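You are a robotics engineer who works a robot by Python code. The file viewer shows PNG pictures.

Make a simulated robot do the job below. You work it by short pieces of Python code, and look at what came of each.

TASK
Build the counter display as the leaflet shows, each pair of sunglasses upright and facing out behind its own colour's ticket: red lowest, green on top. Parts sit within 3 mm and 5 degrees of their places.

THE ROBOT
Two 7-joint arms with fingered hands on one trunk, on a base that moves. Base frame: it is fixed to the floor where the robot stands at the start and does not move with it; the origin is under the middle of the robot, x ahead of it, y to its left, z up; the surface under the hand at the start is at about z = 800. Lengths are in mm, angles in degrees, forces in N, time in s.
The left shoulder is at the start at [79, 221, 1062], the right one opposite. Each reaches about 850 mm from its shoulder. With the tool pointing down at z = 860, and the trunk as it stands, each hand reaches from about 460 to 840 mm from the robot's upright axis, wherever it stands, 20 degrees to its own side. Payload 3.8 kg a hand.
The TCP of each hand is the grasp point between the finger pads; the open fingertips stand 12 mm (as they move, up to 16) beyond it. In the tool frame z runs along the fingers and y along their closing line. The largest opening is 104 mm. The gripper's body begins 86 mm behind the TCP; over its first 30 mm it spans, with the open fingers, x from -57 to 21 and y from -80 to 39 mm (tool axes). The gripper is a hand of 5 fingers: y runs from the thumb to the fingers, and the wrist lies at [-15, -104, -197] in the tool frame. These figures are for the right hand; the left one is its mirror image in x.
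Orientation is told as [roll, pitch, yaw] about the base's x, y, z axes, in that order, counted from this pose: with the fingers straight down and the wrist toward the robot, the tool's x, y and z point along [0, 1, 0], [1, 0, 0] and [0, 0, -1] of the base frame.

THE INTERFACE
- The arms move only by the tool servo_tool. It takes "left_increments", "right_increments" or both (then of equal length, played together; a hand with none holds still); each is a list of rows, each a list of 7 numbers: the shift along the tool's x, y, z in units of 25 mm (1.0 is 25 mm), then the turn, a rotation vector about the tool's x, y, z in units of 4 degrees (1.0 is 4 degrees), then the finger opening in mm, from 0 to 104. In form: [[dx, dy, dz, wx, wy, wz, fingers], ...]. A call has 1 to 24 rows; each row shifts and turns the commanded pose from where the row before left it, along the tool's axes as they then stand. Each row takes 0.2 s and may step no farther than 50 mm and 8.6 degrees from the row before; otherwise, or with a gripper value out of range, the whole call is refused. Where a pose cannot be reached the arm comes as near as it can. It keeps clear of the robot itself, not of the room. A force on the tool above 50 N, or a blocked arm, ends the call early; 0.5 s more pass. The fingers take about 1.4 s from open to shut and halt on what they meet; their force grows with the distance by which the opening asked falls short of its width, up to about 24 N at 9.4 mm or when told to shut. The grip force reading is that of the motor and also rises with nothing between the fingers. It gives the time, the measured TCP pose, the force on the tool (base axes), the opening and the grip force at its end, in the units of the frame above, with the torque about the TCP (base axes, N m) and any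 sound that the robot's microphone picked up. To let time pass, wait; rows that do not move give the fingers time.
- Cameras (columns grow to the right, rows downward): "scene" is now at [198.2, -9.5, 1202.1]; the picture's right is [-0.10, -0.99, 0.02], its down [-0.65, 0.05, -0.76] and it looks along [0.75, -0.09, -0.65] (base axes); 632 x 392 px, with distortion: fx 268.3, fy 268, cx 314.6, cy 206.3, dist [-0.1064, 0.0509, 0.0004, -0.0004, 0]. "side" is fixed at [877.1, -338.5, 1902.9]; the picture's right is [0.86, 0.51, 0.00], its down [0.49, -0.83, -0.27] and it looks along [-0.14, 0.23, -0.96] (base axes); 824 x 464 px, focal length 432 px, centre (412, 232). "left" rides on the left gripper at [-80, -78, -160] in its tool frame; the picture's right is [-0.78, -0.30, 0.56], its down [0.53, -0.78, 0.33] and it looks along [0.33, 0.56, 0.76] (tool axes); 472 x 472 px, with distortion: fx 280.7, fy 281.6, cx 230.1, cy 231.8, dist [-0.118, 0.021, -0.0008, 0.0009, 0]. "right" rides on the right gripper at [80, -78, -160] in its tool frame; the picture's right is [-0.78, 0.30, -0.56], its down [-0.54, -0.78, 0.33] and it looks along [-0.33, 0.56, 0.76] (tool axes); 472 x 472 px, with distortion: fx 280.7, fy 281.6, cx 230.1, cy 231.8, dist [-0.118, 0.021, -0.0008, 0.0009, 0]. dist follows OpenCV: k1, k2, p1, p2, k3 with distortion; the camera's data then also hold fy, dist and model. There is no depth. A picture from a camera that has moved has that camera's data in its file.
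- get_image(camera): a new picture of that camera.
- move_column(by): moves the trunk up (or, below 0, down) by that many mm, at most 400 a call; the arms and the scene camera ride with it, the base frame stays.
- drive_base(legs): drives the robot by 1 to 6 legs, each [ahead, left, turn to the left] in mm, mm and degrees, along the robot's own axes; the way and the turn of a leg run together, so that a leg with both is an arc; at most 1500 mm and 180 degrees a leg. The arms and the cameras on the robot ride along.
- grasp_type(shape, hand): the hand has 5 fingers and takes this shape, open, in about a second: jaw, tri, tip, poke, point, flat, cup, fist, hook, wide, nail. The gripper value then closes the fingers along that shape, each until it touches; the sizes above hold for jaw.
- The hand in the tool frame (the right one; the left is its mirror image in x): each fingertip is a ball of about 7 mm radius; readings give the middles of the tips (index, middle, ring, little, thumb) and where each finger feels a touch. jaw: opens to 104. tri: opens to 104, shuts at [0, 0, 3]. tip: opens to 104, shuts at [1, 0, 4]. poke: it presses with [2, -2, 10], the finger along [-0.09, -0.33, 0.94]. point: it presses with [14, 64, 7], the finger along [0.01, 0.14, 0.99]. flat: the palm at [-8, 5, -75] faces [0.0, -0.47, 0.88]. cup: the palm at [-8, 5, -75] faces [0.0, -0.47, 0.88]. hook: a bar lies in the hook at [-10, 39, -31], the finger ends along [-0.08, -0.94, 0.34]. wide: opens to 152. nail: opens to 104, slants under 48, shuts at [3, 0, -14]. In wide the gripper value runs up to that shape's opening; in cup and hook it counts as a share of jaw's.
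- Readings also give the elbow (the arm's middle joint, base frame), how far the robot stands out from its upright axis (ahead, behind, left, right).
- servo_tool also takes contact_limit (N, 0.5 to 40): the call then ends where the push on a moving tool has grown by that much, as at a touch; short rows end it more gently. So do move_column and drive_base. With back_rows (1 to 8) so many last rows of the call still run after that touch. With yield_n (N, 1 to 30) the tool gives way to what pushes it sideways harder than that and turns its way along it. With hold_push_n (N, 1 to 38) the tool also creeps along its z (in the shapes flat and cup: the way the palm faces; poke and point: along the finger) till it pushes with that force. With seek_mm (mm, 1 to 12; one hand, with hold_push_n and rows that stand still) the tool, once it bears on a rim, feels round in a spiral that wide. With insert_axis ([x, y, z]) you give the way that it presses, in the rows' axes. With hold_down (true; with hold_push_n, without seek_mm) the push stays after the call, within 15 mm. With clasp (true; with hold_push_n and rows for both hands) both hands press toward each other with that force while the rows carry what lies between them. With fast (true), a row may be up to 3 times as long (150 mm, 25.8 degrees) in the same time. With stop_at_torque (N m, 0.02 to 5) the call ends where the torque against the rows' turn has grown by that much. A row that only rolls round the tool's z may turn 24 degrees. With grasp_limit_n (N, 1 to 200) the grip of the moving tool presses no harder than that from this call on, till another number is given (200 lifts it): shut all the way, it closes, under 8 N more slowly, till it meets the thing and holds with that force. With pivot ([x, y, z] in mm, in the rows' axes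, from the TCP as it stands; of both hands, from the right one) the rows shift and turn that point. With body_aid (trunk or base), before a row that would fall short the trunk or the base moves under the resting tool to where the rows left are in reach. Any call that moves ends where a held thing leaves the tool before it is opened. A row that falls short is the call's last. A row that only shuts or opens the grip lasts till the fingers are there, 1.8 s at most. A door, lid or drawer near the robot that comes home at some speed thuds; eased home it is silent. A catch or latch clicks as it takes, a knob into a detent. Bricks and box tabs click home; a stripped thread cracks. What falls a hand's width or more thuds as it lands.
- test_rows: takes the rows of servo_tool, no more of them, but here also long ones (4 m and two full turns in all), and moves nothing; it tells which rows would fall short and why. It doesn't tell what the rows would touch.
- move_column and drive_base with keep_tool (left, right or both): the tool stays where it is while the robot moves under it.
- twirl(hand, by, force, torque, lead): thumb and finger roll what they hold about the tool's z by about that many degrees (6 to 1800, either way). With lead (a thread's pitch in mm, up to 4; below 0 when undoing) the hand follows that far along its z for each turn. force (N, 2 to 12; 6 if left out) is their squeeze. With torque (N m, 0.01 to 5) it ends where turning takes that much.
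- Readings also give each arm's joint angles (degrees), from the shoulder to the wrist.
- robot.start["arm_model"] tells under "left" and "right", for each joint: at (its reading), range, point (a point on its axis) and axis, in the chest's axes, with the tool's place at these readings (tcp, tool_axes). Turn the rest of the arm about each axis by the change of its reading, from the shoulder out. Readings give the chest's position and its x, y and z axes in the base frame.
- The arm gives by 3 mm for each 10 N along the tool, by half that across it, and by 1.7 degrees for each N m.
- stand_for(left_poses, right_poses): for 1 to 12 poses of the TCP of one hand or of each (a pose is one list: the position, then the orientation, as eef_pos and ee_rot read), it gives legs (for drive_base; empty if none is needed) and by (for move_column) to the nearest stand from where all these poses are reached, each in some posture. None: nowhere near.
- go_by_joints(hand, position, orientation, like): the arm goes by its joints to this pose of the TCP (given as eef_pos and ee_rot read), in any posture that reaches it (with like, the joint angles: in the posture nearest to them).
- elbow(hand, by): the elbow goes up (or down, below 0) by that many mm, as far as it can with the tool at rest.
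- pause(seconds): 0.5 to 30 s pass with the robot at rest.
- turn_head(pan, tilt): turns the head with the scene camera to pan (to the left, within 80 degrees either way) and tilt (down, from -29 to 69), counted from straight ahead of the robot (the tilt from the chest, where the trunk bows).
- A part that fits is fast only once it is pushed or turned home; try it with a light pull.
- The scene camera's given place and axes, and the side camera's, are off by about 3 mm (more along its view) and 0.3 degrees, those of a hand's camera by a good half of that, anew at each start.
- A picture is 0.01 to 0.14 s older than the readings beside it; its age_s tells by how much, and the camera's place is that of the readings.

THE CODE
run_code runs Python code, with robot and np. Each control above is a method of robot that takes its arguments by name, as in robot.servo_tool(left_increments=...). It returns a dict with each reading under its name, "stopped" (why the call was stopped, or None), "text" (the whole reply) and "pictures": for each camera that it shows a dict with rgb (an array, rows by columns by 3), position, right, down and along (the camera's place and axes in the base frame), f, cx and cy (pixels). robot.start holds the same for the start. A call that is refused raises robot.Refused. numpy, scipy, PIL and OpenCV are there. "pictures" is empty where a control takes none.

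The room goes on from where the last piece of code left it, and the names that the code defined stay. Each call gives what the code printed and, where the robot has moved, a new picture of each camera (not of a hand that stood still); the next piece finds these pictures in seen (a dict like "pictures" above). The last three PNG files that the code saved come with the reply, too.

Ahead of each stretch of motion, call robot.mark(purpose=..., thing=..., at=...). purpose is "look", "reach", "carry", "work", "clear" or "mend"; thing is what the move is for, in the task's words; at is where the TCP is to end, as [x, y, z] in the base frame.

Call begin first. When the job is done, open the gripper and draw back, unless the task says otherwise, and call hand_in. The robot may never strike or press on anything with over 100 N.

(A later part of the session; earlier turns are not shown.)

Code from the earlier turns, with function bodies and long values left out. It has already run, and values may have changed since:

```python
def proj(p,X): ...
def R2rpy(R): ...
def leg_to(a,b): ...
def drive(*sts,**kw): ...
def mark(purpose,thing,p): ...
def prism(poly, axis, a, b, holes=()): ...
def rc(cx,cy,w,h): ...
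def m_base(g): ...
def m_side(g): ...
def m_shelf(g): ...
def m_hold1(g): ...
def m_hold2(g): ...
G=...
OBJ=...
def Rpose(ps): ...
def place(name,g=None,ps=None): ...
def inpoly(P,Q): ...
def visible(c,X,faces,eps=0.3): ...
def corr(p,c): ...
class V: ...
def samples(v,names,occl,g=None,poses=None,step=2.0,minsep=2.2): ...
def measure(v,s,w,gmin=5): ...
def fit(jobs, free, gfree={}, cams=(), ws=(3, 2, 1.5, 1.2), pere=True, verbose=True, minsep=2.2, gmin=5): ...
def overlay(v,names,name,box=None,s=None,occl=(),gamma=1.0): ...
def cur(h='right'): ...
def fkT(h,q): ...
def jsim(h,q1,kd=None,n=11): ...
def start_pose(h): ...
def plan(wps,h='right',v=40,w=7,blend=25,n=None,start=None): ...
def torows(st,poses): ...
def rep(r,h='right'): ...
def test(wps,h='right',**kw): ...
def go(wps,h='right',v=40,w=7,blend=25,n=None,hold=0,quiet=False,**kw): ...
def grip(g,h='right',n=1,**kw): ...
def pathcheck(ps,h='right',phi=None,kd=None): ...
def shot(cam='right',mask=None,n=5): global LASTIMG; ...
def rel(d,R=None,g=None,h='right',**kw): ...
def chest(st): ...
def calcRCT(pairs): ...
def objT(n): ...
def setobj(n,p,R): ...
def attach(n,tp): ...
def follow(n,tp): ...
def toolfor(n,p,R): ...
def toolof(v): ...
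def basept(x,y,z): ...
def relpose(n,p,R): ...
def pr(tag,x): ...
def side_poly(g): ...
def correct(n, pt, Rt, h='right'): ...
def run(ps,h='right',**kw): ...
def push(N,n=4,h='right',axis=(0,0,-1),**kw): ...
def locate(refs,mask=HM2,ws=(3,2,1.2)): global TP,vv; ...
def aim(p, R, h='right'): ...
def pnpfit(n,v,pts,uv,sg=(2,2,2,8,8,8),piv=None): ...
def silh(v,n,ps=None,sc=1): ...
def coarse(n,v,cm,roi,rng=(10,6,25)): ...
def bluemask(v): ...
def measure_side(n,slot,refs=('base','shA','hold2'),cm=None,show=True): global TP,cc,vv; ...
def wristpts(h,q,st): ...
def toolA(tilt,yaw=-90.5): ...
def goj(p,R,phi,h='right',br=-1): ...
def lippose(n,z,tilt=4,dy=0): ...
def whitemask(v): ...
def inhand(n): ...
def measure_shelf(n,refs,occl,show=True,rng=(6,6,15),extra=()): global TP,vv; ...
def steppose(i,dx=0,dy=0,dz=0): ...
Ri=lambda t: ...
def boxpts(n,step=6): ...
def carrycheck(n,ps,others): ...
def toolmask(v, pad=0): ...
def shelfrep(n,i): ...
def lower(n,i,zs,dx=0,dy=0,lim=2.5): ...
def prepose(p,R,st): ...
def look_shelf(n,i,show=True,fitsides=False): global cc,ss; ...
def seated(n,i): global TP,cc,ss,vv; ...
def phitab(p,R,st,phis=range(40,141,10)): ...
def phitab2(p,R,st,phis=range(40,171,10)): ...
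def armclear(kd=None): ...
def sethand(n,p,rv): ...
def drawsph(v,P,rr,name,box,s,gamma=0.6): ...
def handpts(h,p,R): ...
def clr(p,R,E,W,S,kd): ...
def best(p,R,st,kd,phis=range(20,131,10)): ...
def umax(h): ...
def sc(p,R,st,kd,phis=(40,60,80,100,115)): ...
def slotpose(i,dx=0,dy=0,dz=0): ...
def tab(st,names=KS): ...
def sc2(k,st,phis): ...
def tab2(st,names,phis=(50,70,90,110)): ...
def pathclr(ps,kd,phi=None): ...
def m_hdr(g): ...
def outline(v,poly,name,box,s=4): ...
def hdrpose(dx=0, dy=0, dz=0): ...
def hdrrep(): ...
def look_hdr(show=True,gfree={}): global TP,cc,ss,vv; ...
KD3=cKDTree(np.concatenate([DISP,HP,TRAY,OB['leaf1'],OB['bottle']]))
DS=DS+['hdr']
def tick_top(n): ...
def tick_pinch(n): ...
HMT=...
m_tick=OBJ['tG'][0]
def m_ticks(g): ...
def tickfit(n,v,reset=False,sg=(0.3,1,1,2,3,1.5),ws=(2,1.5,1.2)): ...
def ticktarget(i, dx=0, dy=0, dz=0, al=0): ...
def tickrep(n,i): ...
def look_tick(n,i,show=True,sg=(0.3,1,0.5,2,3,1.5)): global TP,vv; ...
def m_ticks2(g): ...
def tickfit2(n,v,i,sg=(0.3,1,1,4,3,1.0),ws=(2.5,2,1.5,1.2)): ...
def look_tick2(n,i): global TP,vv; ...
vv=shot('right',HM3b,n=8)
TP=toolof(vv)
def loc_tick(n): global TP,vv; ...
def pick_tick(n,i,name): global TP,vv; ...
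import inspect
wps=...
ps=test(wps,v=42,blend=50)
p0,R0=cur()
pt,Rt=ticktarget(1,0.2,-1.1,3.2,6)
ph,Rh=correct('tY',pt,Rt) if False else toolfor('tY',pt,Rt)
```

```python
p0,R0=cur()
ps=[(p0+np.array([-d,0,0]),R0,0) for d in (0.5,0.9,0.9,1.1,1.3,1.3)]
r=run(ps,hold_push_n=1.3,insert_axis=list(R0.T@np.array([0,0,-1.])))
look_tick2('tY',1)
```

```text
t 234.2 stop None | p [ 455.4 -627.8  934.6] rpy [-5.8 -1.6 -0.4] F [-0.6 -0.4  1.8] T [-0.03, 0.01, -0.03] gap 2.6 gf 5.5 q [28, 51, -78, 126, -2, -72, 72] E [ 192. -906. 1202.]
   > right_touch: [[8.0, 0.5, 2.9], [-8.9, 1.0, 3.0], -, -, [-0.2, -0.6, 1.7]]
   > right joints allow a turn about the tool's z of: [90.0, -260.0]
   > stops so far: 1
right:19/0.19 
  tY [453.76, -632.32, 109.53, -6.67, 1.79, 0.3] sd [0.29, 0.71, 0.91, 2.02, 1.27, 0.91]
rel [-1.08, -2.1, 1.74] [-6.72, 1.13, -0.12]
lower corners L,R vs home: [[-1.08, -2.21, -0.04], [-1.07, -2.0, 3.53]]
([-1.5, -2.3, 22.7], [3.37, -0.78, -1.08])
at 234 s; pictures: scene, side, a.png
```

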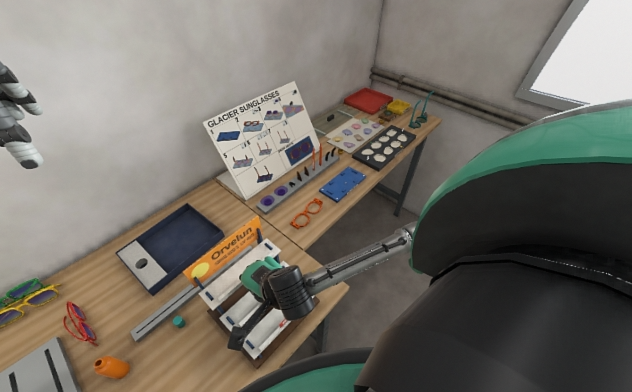

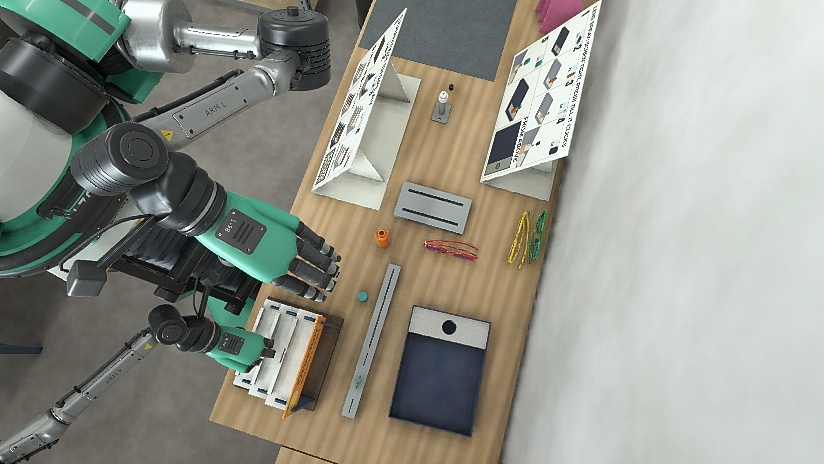

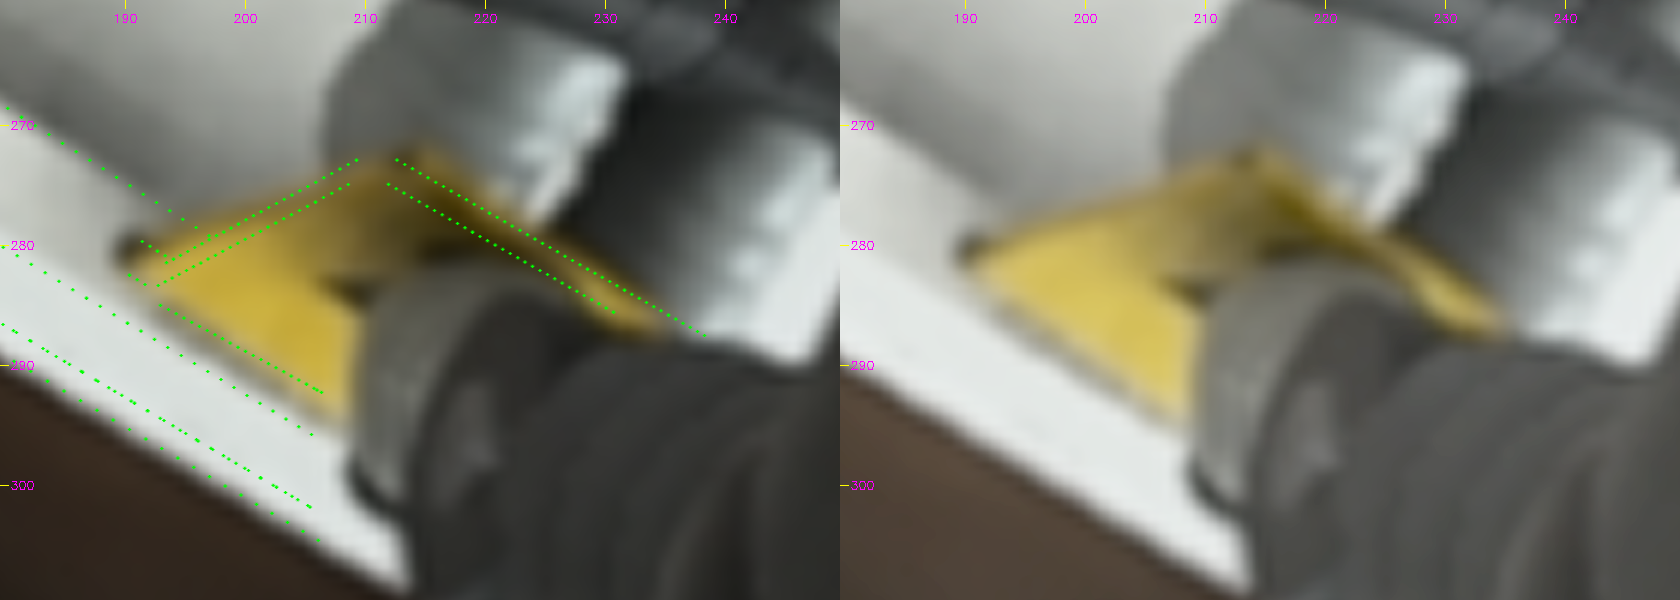

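```python
p0,R0=cur()
ps=[(p0+np.array([d,0.3*d,0]),R0,0) for d in (0.15,0.3,0.45,0.6,0.75,0.9,1.05,1.2,1.2,1.2)]
r=run(ps,hold_push_n=1.3,insert_axis=list(R0.T@np.array([0,0,-1.])))
look_tick2('tY',1)
```

```text
t 236.4 stop None | p [ 455.8 -627.7  935. ] rpy [-5.8 -1.6 -0.4] F [0.4 1.  1.2] T [0.03, -0.02, 0.03] gap 1.4 gf 5.7 q [28, 52, -78, 126, -2, -72, 72] E [ 192. -906. 1202.]
   > right_mean force: [-0.09, -0.06, 1.47]
   > right_touch: [[8.8, 1.7, 3.1], [-7.6, 0.4, 2.3], -, -, [0.1, -0.6, 3.5]]
   > right joints allow a turn about the tool's z of: [90.0, -260.0]
   > stops so far: 1
right:19/0.23 
  tY [454.04, -632.0, 110.38, -5.92, 2.92, -0.11] sd [0.29, 0.72, 0.91, 2.03, 1.29, 0.92]
rel [-0.8, -1.78, 2.6] [-5.96, 2.25, -0.53]
lower corners L,R vs home: [[-0.73, -1.87, 1.01], [-0.88, -1.7, 4.19]]
([-1.0, -2.3, 22.6], [4.51, -0.06, -0.85])
at 236 s; pictures: scene, side, a.png
```

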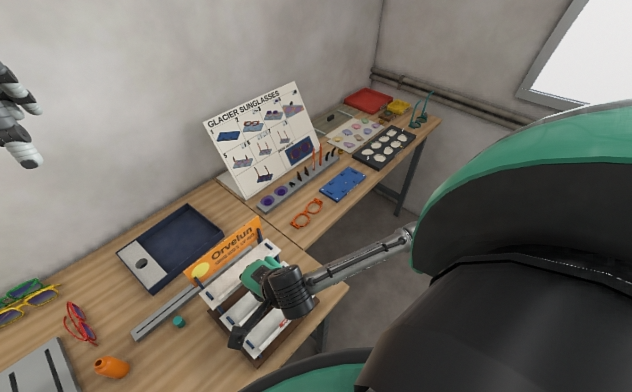

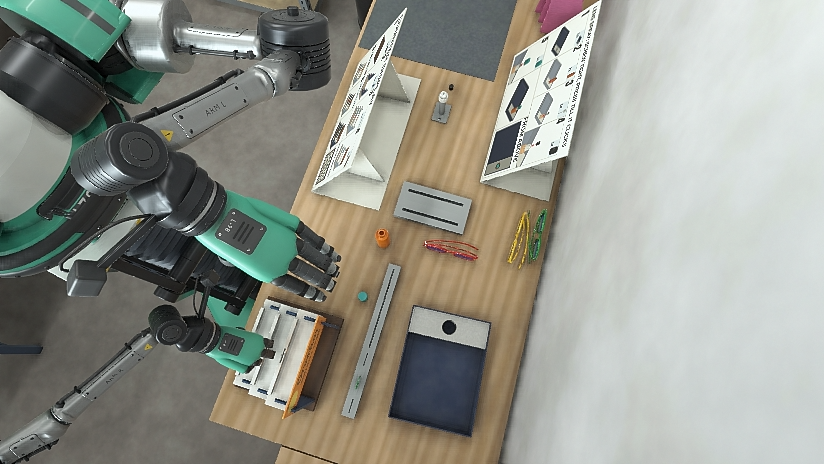

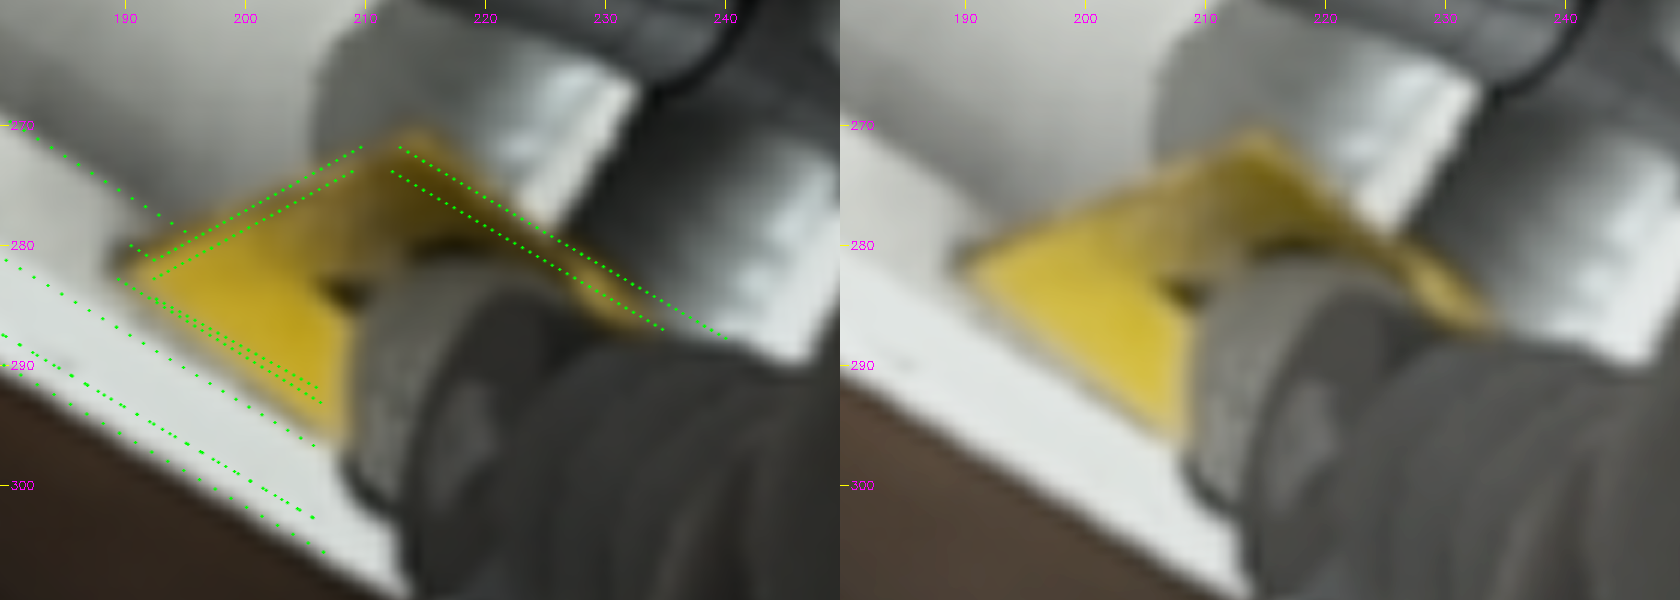

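```python
p0,R0=cur()
ps=[(p0+np.array([d,0.15*d,0]),R0,0) for d in (0.2,0.4,0.6,0.8,1.0,1.2,1.4,1.6,1.6,1.6)]
r=run(ps,hold_push_n=1.3,insert_axis=list(R0.T@np.array([0,0,-1.])))
look_tick2('tY',1)
```

```text
t 238.7 stop None | p [ 457.2 -627.6  934.8] rpy [-5.8 -1.6 -0.4] F [-0.3  0.3  1.8] T [0.0, -0.02, -0.01] gap 0.2 gf 5.9 q [28, 51, -78, 126, -1, -72, 72] E [ 191. -903. 1198.]
   > right_mean force: [0.46, -0.08, 2.38]
   > right_touch: [[8.9, 2.0, 3.0], [-7.8, -0.1, 1.9], -, -, [-1.7, -1.4, 3.8]]
   > right joints allow a turn about the tool's z of: [90.0, -260.0]
   > stops so far: 1
right:19/0.28 
  tY [455.6, -632.01, 110.56, -2.0, 2.97, -0.15] sd [0.29, 0.68, 0.91, 1.96, 1.29, 0.92]
rel [0.76, -1.8, 2.8] [-2.04, 2.31, -0.56]
lower corners L,R vs home: [[0.88, -1.81, 2.25], [0.63, -1.79, 3.34]]
([-1.2, -2.3, 22.4], [4.57, 3.8, -0.58])
at 239 s; pictures: scene, side, a.png
```

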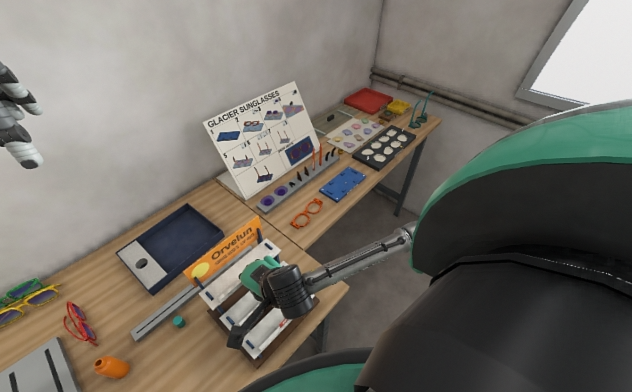

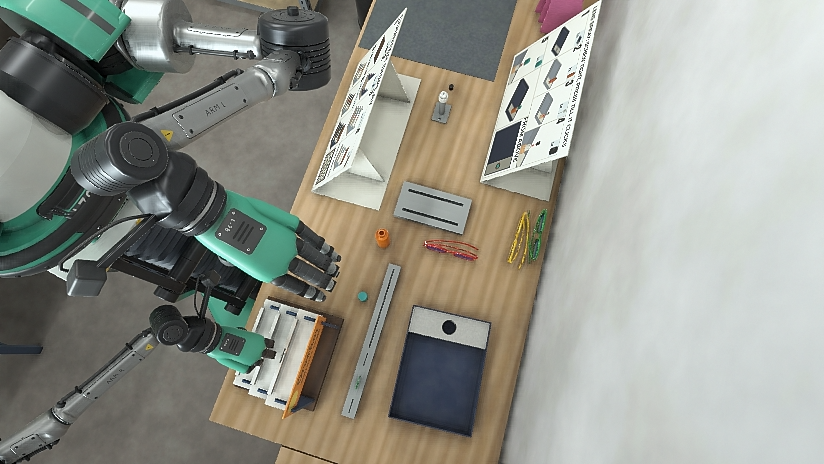

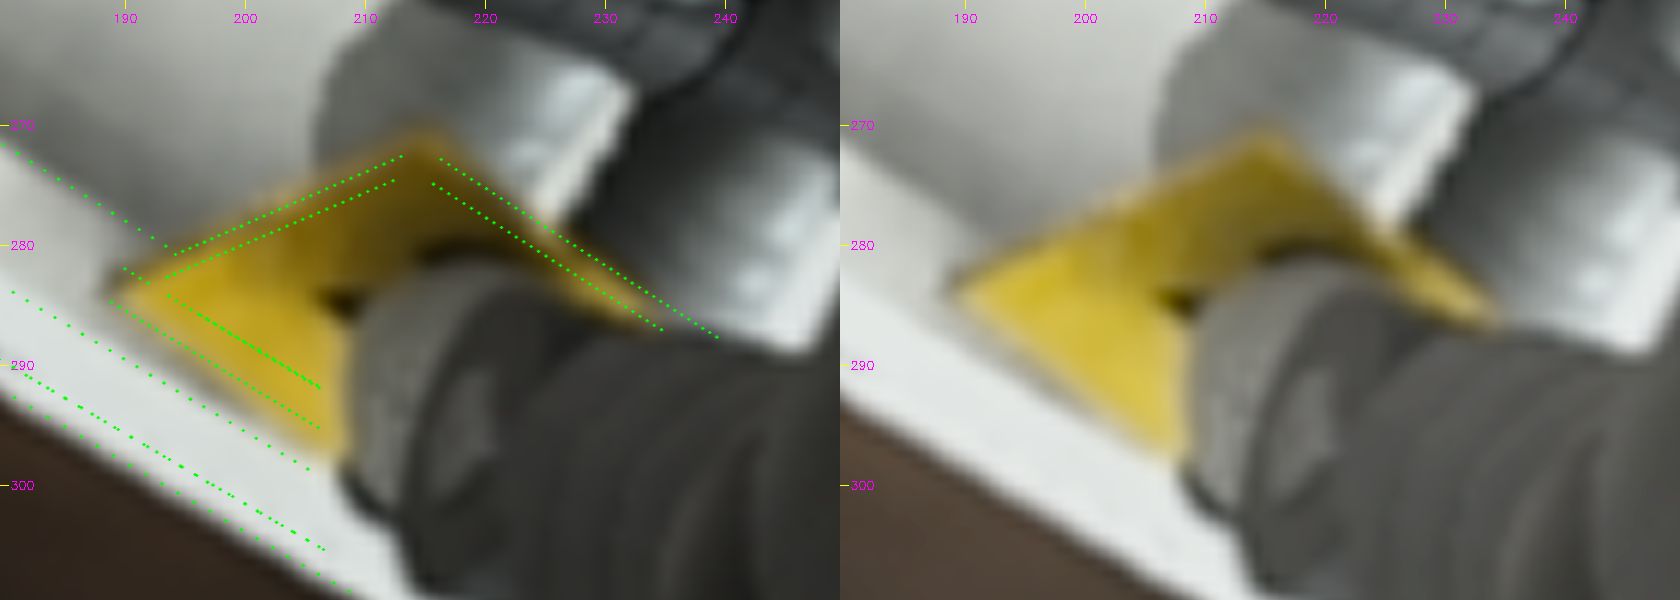

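```python
vv2=shot('right',None,8)
import cv2
from PIL import Image
im=vv2.p['rgb'].astype(float)
x0,y0,x1,y1=180,262,245,308
crop=im[y0:y1,x0:x1]
s=14
big=cv2.resize(crop,None,fx=s,fy=s,interpolation=cv2.INTER_CUBIC)
ye=(big[...,0]+big[...,1])/2-big[...,2]
ye=np.clip(ye*2,0,255)
lum=np.clip((big.mean(2)-60)*1.5,0,255)
out=np.vstack([np.hstack([np.clip(big,0,255),np.dstack([ye]*3)]),np.hstack([np.dstack([lum]*3),np.dstack([np.clip(big[...,2]*1.1,0,255)]*3)])]).astype(np.uint8).copy()
for x in range(x0,x1,5):
    cv2.putText(out,str(x),(int((x-x0+0.5)*s)-12,14),0,0.45,(255,0,255),1); cv2.line(out,(int((x-x0+.5)*s),16),(int((x-x0+.5)*s),24),(255,0,255),1)
for y in range(265,y1,5):
    cv2.putText(out,str(y),(0,int((y-y0+0.5)*s)+4),0,0.45,(255,0,255),1)
Image.fromarray(out).save('a.png')
print(OBJ['tY'])
print({k:G[k] for k in G if k.startswith('k')})
```

```text
[<function m_tick at 0x7ff48c7dbce0>, [455.5996122367254, -632.0070273019257, 110.56435307137616, -1.9954211003555702, 2.9678108346417464, -0.1462180322254931]]
{'kw': 2.3774134423064908, 'kl': 31.71972611490742, 'kt': 1.6, 'kL': 30.6, 'kH': 27.5}
at 239 s; pictures: a.png
```

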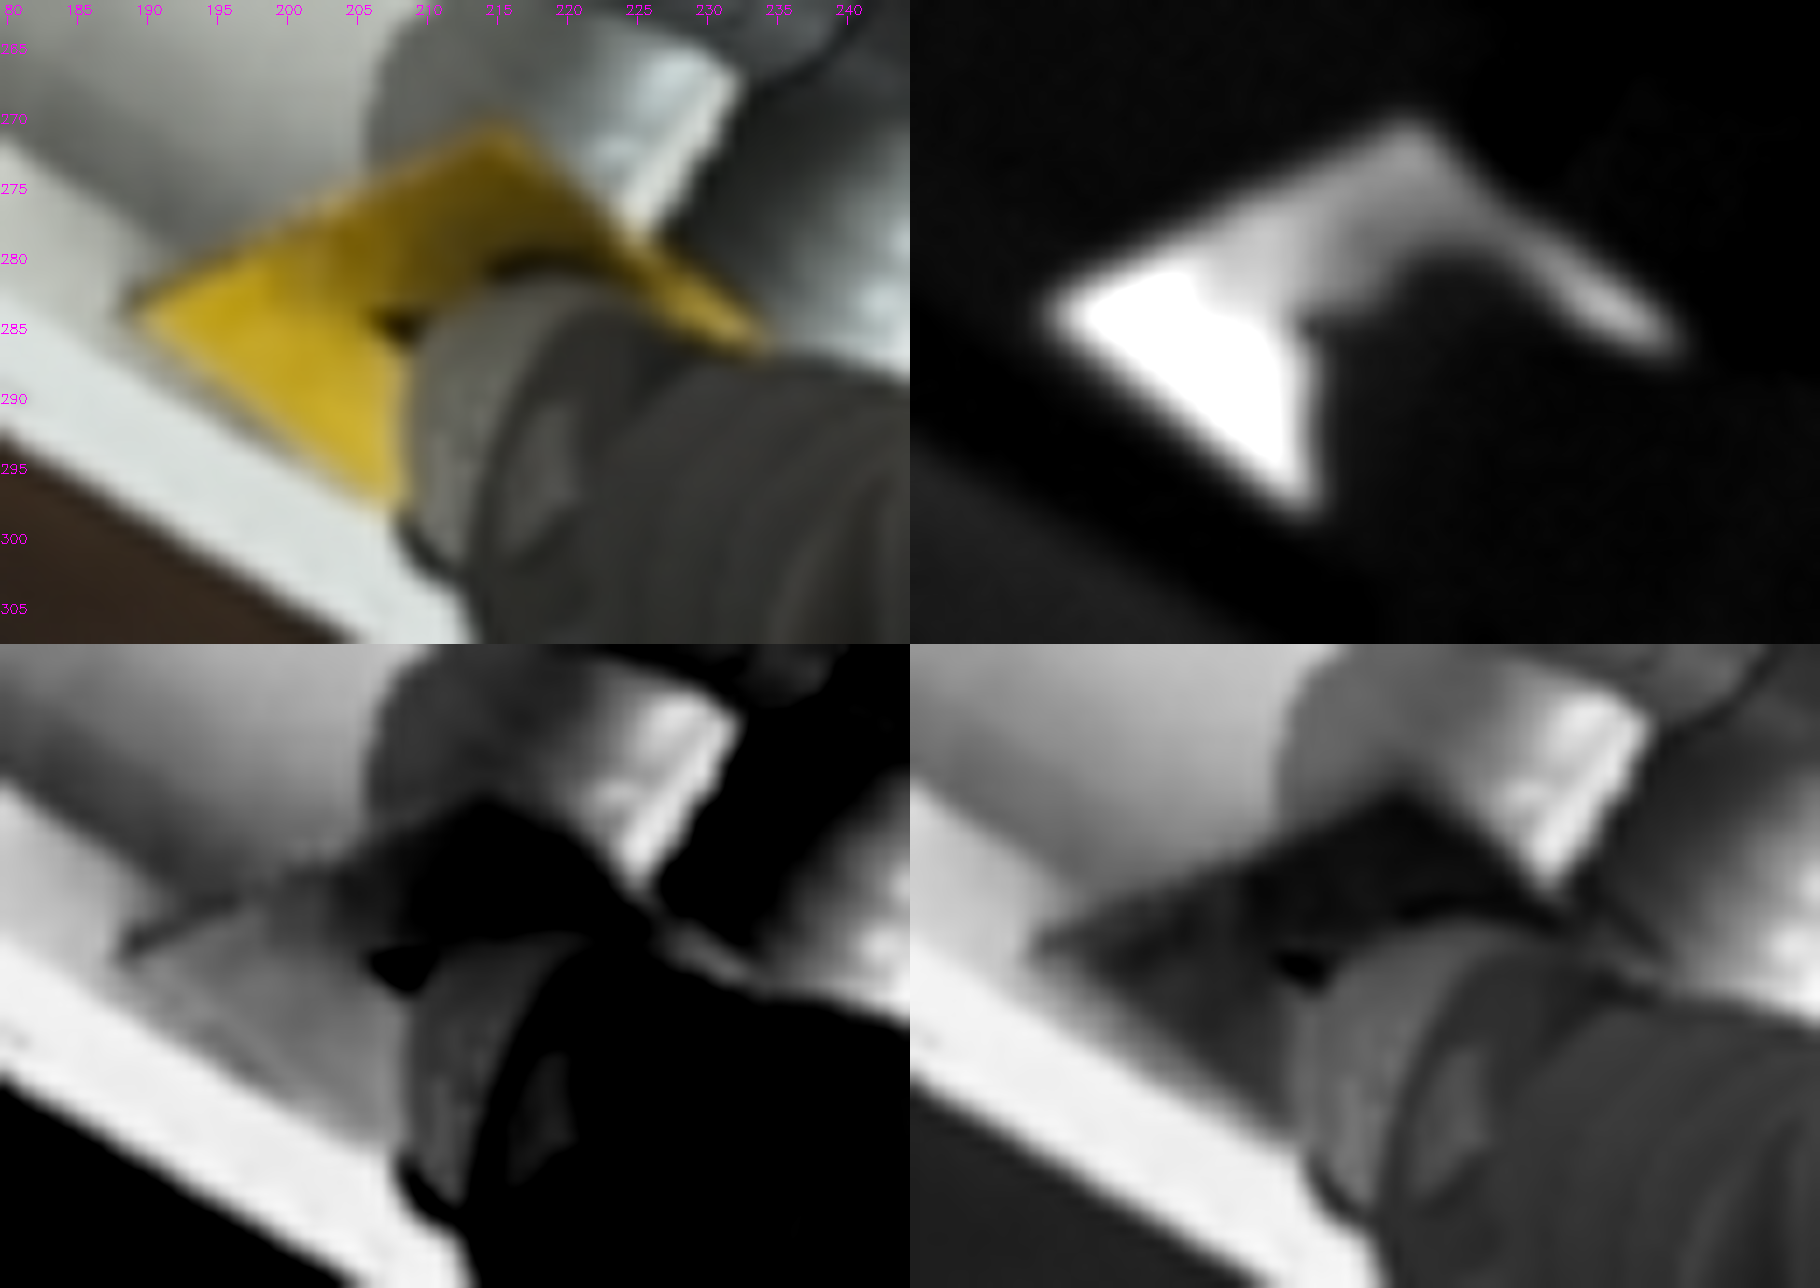

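```python
from scipy.optimize import least_squares
from scipy.ndimage import map_coordinates
from scipy.spatial.transform import Rotation as Rot
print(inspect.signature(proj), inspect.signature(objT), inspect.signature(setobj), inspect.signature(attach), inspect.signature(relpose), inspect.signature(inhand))
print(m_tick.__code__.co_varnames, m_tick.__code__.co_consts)
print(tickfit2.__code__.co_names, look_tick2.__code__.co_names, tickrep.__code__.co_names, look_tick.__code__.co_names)
print(objT('tY'), slotpose(1), ticktarget(1))
print(vv2.c().keys())
```

```text
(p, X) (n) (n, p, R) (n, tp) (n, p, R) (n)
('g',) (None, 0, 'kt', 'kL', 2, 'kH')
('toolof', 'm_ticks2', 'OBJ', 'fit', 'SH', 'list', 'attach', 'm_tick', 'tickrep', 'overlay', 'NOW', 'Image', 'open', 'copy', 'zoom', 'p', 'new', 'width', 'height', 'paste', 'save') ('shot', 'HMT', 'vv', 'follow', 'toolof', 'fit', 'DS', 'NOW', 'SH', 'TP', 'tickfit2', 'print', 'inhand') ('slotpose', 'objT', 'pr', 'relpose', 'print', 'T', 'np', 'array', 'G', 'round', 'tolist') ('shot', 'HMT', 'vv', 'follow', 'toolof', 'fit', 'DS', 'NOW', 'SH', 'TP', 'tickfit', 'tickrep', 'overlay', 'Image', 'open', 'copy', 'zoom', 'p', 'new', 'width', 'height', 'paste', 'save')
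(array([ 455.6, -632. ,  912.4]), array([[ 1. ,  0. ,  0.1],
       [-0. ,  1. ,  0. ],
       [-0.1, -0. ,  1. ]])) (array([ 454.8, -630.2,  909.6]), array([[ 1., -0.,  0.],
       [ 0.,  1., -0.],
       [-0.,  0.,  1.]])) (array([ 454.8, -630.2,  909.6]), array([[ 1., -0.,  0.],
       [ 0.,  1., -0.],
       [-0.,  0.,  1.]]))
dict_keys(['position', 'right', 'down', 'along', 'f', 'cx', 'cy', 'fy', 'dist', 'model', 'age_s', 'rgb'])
at 239 s; pictures: none, as the robot has not moved
```

```python
def chroma(rgb,n):
    im=rgb.astype(float); s=im.sum(2)+30
    if n=='tY': return ((im[...,0]+im[...,1])/2-im[...,2])
    if n=='tG': return (im[...,1]-(im[...,0]+im[...,2])/2)
    return im[...,0]-(im[...,1]+im[...,2])/2
def sil_edges(p,R):
    t,L,H=G['kt']/2,G['kL']/2,G['kH']
    E=[]
    for a in np.linspace(0.15,0.9,10): E.append(([t,L,a*H],[t,L,a*H+1],'l'))
    for a in np.linspace(0.08,0.55,8): E.append(([t,L-a*2*L,H],[t,L-a*2*L-1,H],'t'))
    for a in np.linspace(0.1,0.5,8): E.append(([-t,L-a*2*L,0],[-t,L-a*2*L-1,0],'b'))
    A=np.array([p+R@np.array(e[0]) for e in E]); B=np.array([p+R@np.array(e[1]) for e in E])
    return A,B,[e[2] for e in E]
def silfit(n,v,i,zc=None,use='ltb',sg=(0.4,1.5,1.5,5,8,8),show=True,rgb=None):
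    c=v.c(); ch=chroma(c['rgb'] if rgb is None else rgb,n)
    p0,R0=objT(n); ps_,Rs_=slotpose(i)
    piv=np.array([0,0,G['kH']-8.])
    def pose(x):
        R=R0@Rot.from_rotvec(np.radians(x[3:])).as_matrix()
        return p0+R0@piv+R0@x[:3]-R@piv,R
    x=np.zeros(6)
    for it in range(4):
        p,R=pose(x); A,B,lab=sil_edges(p,R)
        a=proj(c,A); b=proj(c,B); ctr=proj(c,(p+R@np.array([0,G['kL']/4,G['kH']/2]))[None])[0]
        obs=[]
        for k in range(len(a)):
            if lab[k] not in use: continue
            d=b[k]-a[k]; d/=np.linalg.norm(d); nn=np.array([d[1],-d[0]])
            if nn@(a[k]-ctr)<0: nn=-nn
            ss=np.arange(-4.5,4.51,0.1); q=a[k]+ss[:,None]*nn
            val=map_coordinates(ch,[q[:,1],q[:,0]],order=3)
            g=np.gradient(val); j=np.argmin(g)
            if j<3 or j>len(ss)-4 or val.max()<25: continue
            obs.append((k,q[j],nn))
        def res(x):
            p,R=pose(x); A,B,_=sil_edges(p,R); a=proj(c,A)
            r=[(a[k]-q)@nn/0.35 for k,q,nn in obs]+list(x/np.array(sg))
            if zc is not None:
                r.append(((Rs_.T@(p+R@np.array([0,G['kL']/2,0])-ps_))[2]-zc)/0.3)
            return np.array(r)
        sol=least_squares(res,x,loss='soft_l1'); x=sol.x
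    p,R=pose(x); setobj(n,p,R)
    print('n',len(obs),'rms',np.sqrt(np.mean(sol.fun[:len(obs)]**2))*0.35, x.round(2))
    tickrep(n,i)
    if show:
        A,B,_=sil_edges(p,R); a=proj(c,A)
        s=14; x0,y0,x1,y1=178,258,245,308
        big=cv2.resize((c['rgb'] if rgb is None else rgb)[y0:y1,x0:x1].astype(np.uint8),None,fx=s,fy=s,interpolation=cv2.INTER_CUBIC)
        f=lambda q:(int((q[0]-x0+.5)*s),int((q[1]-y0+.5)*s))
        for q in a: cv2.circle(big,f(q),3,(0,255,0),-1)
        for k,q,nn in obs: cv2.circle(big,f(q),2,(255,0,0),-1)
        w,l=G['kw']/2,G['kl']/2
        S=proj(c,np.array([ps_+Rs_@np.array(z) for z in [(w,0,0),(w,l,0),(-w,l,0),(-w,0,0)]]))
        for k in range(3): cv2.line(big,f(S[k]),f(S[k+1]),(0,0,255),1)
        Image.fromarray(big).save('a.png')
    return p,R
sv=list(OBJ['tY'][1])
silfit('tY',vv,1,zc=None)
print(inhand('tY'))
```

```text
n 26 rms 0.18194052994788945 [-0.2 -0.1 -1.6  2.2  8.  -4.4]
rel [-2.13, -1.04, 1.45] [-0.37, 10.2, -5.19]
lower corners L,R vs home: [[-0.76, -1.11, 1.36], [-3.5, -0.98, 1.55]]
([-1.2, -2.3, 22.4], [4.57, 3.8, -0.58])
at 239 s; pictures: a.png
```

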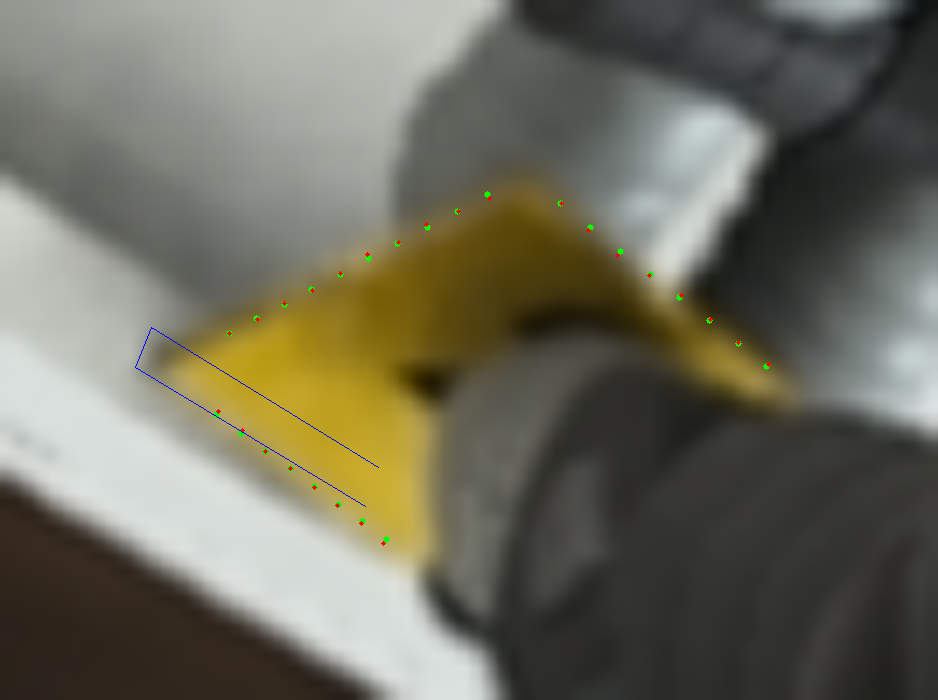

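```python
silfit('tY',vv,1,zc=0.0,show=False)
attach('tY',TP); print(inhand('tY'))
pt,Rt=ticktarget(1,0.0,-1.1,3.8,7)
Rt=Rt@Rot.from_euler('y',2,degrees=True).as_matrix()
ph,Rh=toolfor('tY',pt,Rt)
p0,R0=cur(); print('TP',TP[0],R2rpy(TP[1])); print(p0,R2rpy(R0)); print(ph,R2rpy(Rh))
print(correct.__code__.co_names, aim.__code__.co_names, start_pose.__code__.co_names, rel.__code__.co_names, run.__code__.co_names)
pc,Rc=correct('tY',pt,Rt); print(pc,R2rpy(Rc), start_pose('right')[0])
```

```text
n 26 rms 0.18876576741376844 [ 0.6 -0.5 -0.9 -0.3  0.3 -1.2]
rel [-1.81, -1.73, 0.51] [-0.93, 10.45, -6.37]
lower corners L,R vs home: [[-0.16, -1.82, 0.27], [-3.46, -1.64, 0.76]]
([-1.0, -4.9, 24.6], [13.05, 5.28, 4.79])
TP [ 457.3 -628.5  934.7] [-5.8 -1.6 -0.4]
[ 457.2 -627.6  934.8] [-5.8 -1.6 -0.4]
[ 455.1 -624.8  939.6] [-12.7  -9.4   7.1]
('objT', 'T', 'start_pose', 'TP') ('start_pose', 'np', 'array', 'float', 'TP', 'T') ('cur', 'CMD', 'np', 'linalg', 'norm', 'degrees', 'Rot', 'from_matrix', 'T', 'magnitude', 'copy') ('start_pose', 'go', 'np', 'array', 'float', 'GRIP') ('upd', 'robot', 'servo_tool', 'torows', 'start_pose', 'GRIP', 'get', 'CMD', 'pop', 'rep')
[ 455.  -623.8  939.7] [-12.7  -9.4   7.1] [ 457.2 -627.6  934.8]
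at 239 s; pictures: none, as the robot has not moved
```

```python
Rc2=Rot.from_matrix(Rc@R0.T).as_rotvec()*0.88
Rn=Rot.from_rotvec(Rc2).as_matrix()@R0
# keep the left corner at the wanted place
po,Ro=objT('tY'); cornerT=po+Ro@np.array([0,G['kL']/2,0]); cin=TP[1].T@(cornerT-TP[0])
ps_,Rs_=slotpose(1); want=ps_+Rs_@np.array([0.0,G['kL']/2-1.3,2.2])
pn=want-Rn@cin+(start_pose('right')[0]-TP[0])
print(pn,R2rpy(Rn))
wps=[(p0+[0,0,2.0],R0,0),(pn,Rn,0)]
ps=test(wps,v=8,w=4,blend=1); pathclr(ps,KD3)
r=go(wps,v=8,w=4,blend=1)
def look_t3(n,i,zc=None,use='ltb',sg=(0.4,1.5,1.5,5,8,8)):
    global vv,TP
    locate(DS,HMT)
    follow(n,TP) if follow.__code__.co_argcount==2 else follow(TP)
    silfit(n,vv,i,zc=zc,use=use,sg=sg); attach(n,TP); print(inhand(n))
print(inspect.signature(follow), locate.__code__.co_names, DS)
```

```text
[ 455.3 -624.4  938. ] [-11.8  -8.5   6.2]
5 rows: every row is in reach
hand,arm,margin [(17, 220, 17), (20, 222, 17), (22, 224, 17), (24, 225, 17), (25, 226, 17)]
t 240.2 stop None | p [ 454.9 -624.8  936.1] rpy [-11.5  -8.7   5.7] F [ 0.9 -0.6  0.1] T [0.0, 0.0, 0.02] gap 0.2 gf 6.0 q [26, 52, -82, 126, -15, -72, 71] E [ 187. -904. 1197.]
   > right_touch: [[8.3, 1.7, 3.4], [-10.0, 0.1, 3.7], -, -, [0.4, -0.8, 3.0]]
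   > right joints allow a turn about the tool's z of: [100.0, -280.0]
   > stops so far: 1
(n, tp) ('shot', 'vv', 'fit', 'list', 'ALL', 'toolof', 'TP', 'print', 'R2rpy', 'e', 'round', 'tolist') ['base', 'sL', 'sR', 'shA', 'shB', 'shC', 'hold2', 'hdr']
at 240 s; pictures: scene, right, side
```

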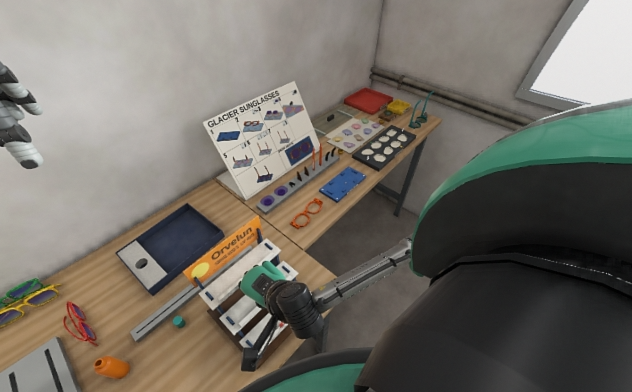

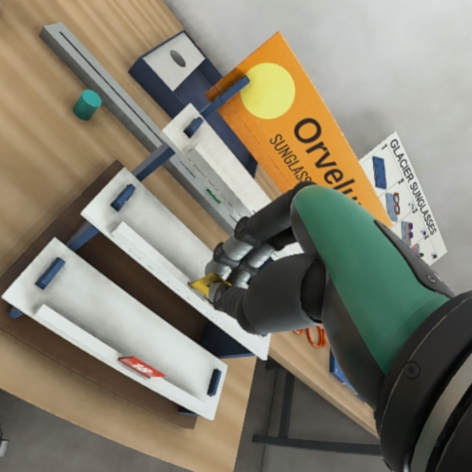

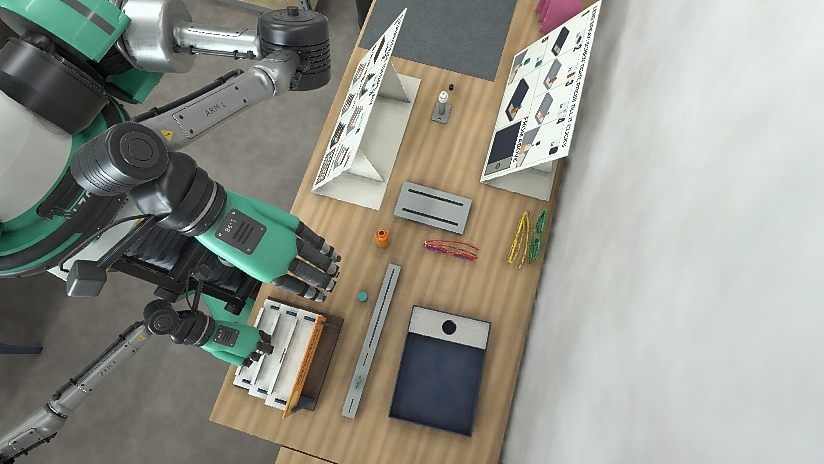

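```python
def look_t3(n,i,zc=None,use='ltb',sg=(0.4,1.5,1.5,5,8,8)):
    global vv,TP
    vv=shot('right',HMT,8)
    follow(n,toolof(vv))
    fit([(vv,DS)],[],cams=[vv],verbose=False) if False else locate(DS,HMT)
    follow(n,TP)
    silfit(n,vv,i,zc=zc,use=use,sg=sg); attach(n,TP); print(inhand(n))
def look_t3(n,i,zc=None,use='ltb',sg=(0.4,1.5,1.5,5,8,8)):
    locate(DS,HMT)
    follow(n,TP)
    silfit(n,vv,i,zc=zc,use=use,sg=sg); attach(n,TP); print(inhand(n))
look_t3('tY',1,sg=(0.4,0.7,0.7,5,8,8))
```

```text
tool [ 455.6 -626.   936.5] [-11.5  -8.8   5.8] e [0.56, 1.26, 0.65, 0.06, 0.03, 0.11]
n 25 rms 0.27291164771143406 [ 0.   0.5 -0.2 -3.6 -4.2  4.2]
rel [1.56, -2.44, 2.34] [-9.41, -0.83, 3.45]
lower corners L,R vs home: [[0.69, -2.68, -0.16], [2.44, -2.21, 4.84]]
([-1.7, -3.6, 25.1], [8.83, 2.01, 0.37])
at 240 s; pictures: a.png
```

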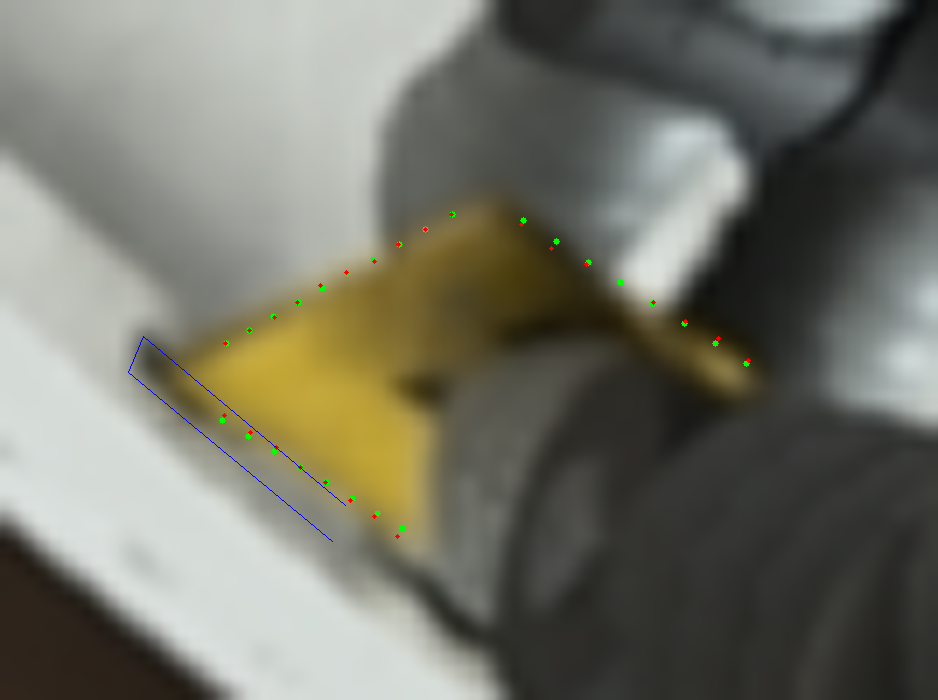

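```python
def about_corner(n,rv,d=(0,0,0)):
    po,Ro=objT(n); c=po+Ro@np.array([0,G['kL']/2,0]); cin=TP[1].T@(c-TP[0])
    p0,R0=start_pose('right'); Rn=Rot.from_rotvec(np.radians(rv)).as_matrix()@R0
    return p0+R0@cin-Rn@cin+np.array(d,float),Rn
p0,R0=start_pose('right')
ps=[(*about_corner('tY',[0,0,-2.5*a],[-0.2*a,0,0]),0) for a in (0.3,0.6,1,1,1,1)]
r=run(ps,hold_push_n=1.0,insert_axis=list(R0.T@np.array([0,0,-1.])))
look_t3('tY',1,use='lt',sg=(0.4,0.5,0.5,5,5,5))
```

```text
t 241.9 stop None | p [ 455.2 -624.5  934.7] rpy [-11.5  -8.7   3.6] F [-0.  -1.  -0.1] T [-0.01, -0.01, 0.01] gap 0.2 gf 6.0 q [25, 50, -82, 126, -16, -74, 72] E [ 184. -898. 1192.]
   > right_mean force: [-0.1, -0.06, 0.1]
   > right_touch: [[8.8, 0.6, 3.3], [-8.8, -0.4, 2.8], -, -, [-0.4, -1.3, 2.7]]
   > right joints allow a turn about the tool's z of: [90.0, -280.0]
   > stops so far: 1
tool [ 454.9 -625.9  933.4] [-11.5  -8.8   3.7] e [-0.24, -0.45, 0.29, -0.08, 0.05, 0.1]
n 18 rms 0.14858629032874068 [ 0.1  0.1  0.1  0.4 -0.6  1.4]
rel [1.01, -2.03, -0.65] [-9.01, -1.19, 2.8]
lower corners L,R vs home: [[0.32, -2.23, -3.04], [1.7, -1.82, 1.75]]
([-1.5, -3.2, 25.0], [8.21, 2.51, -0.99])
at 242 s; pictures: scene, side, a.png
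```

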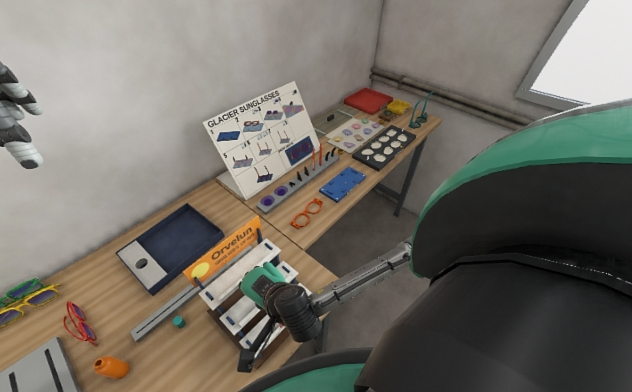

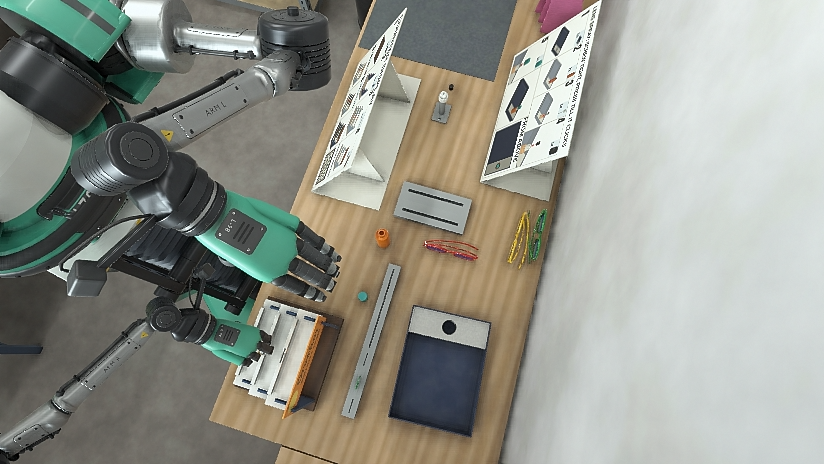

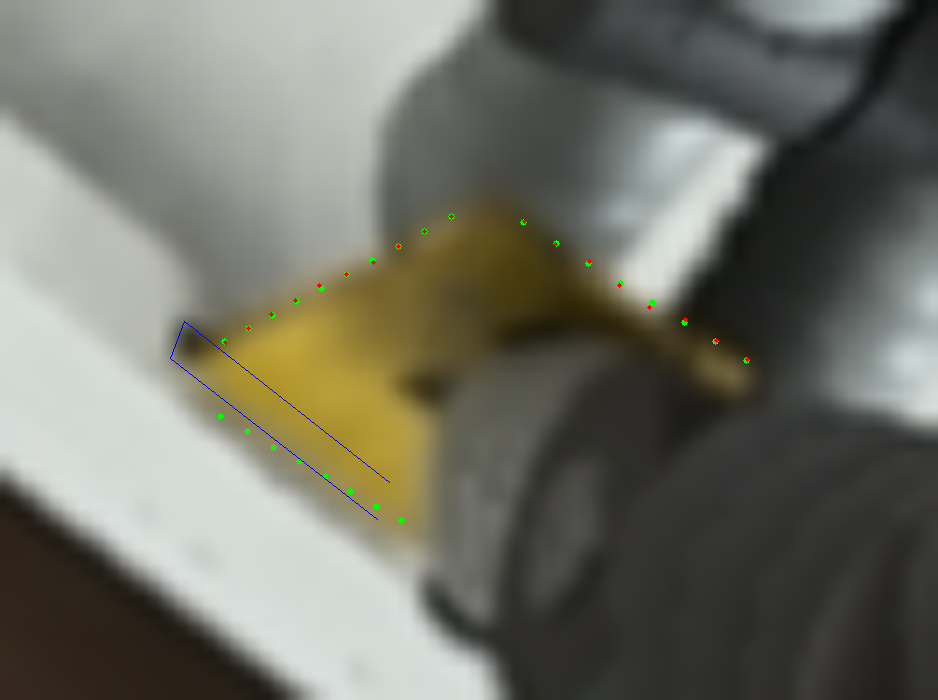

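```python
p0,R0=start_pose('right')
seq=[(0,-0.5,0.6),(0,-1,1.2),(0,-1.5,1.8),(0,-1.5,2.0),(1.5,-1.5,2.0),(3,-1.5,2.0),(4,-1.5,2.0),(4,-1.5,2.0)]
ps=[(*about_corner('tY',[a,0,b],[0,c,0]),0) for a,b,c in seq]
r=run(ps,hold_push_n=1.0,insert_axis=list(R0.T@np.array([0,0,-1.])))
look_t3('tY',1,use='lt',sg=(0.4,0.5,0.5,5,5,5))
```

```text
t 243.7 stop None | p [ 454.4 -624.8  929.6] rpy [-7.4 -8.6  1.5] F [-0.5 -0.2  0.3] T [-0.03, 0.02, 0.02] gap 0.2 gf 6.8 q [24, 52, -80, 126, -15, -70, 76] E [ 181. -902. 1196.]
   > right_touch: [[9.0, 1.0, 2.4], [-8.4, -0.3, 2.8], -, -, [-0.3, -1.0, 2.8]]
   > right joints allow a turn about the tool's z of: [100.0, -280.0]
   > stops so far: 1
tool [ 454.4 -625.5  929.7] [-7.4 -8.7  1.5] e [-0.6, -0.15, 0.77, -0.15, 0.0, 0.04]
n 18 rms 0.15698121765499257 [ 0.   0.1  0.   0.2 -1.1  0.6]
rel [0.73, 0.18, -4.78] [-4.83, -2.07, 1.87]
lower corners L,R vs home: [[0.28, 0.12, -6.07], [1.18, 0.24, -3.49]]
([-1.3, -2.8, 25.1], [7.13, 2.72, -1.56])
at 244 s; pictures: scene, right, side, a.png
```

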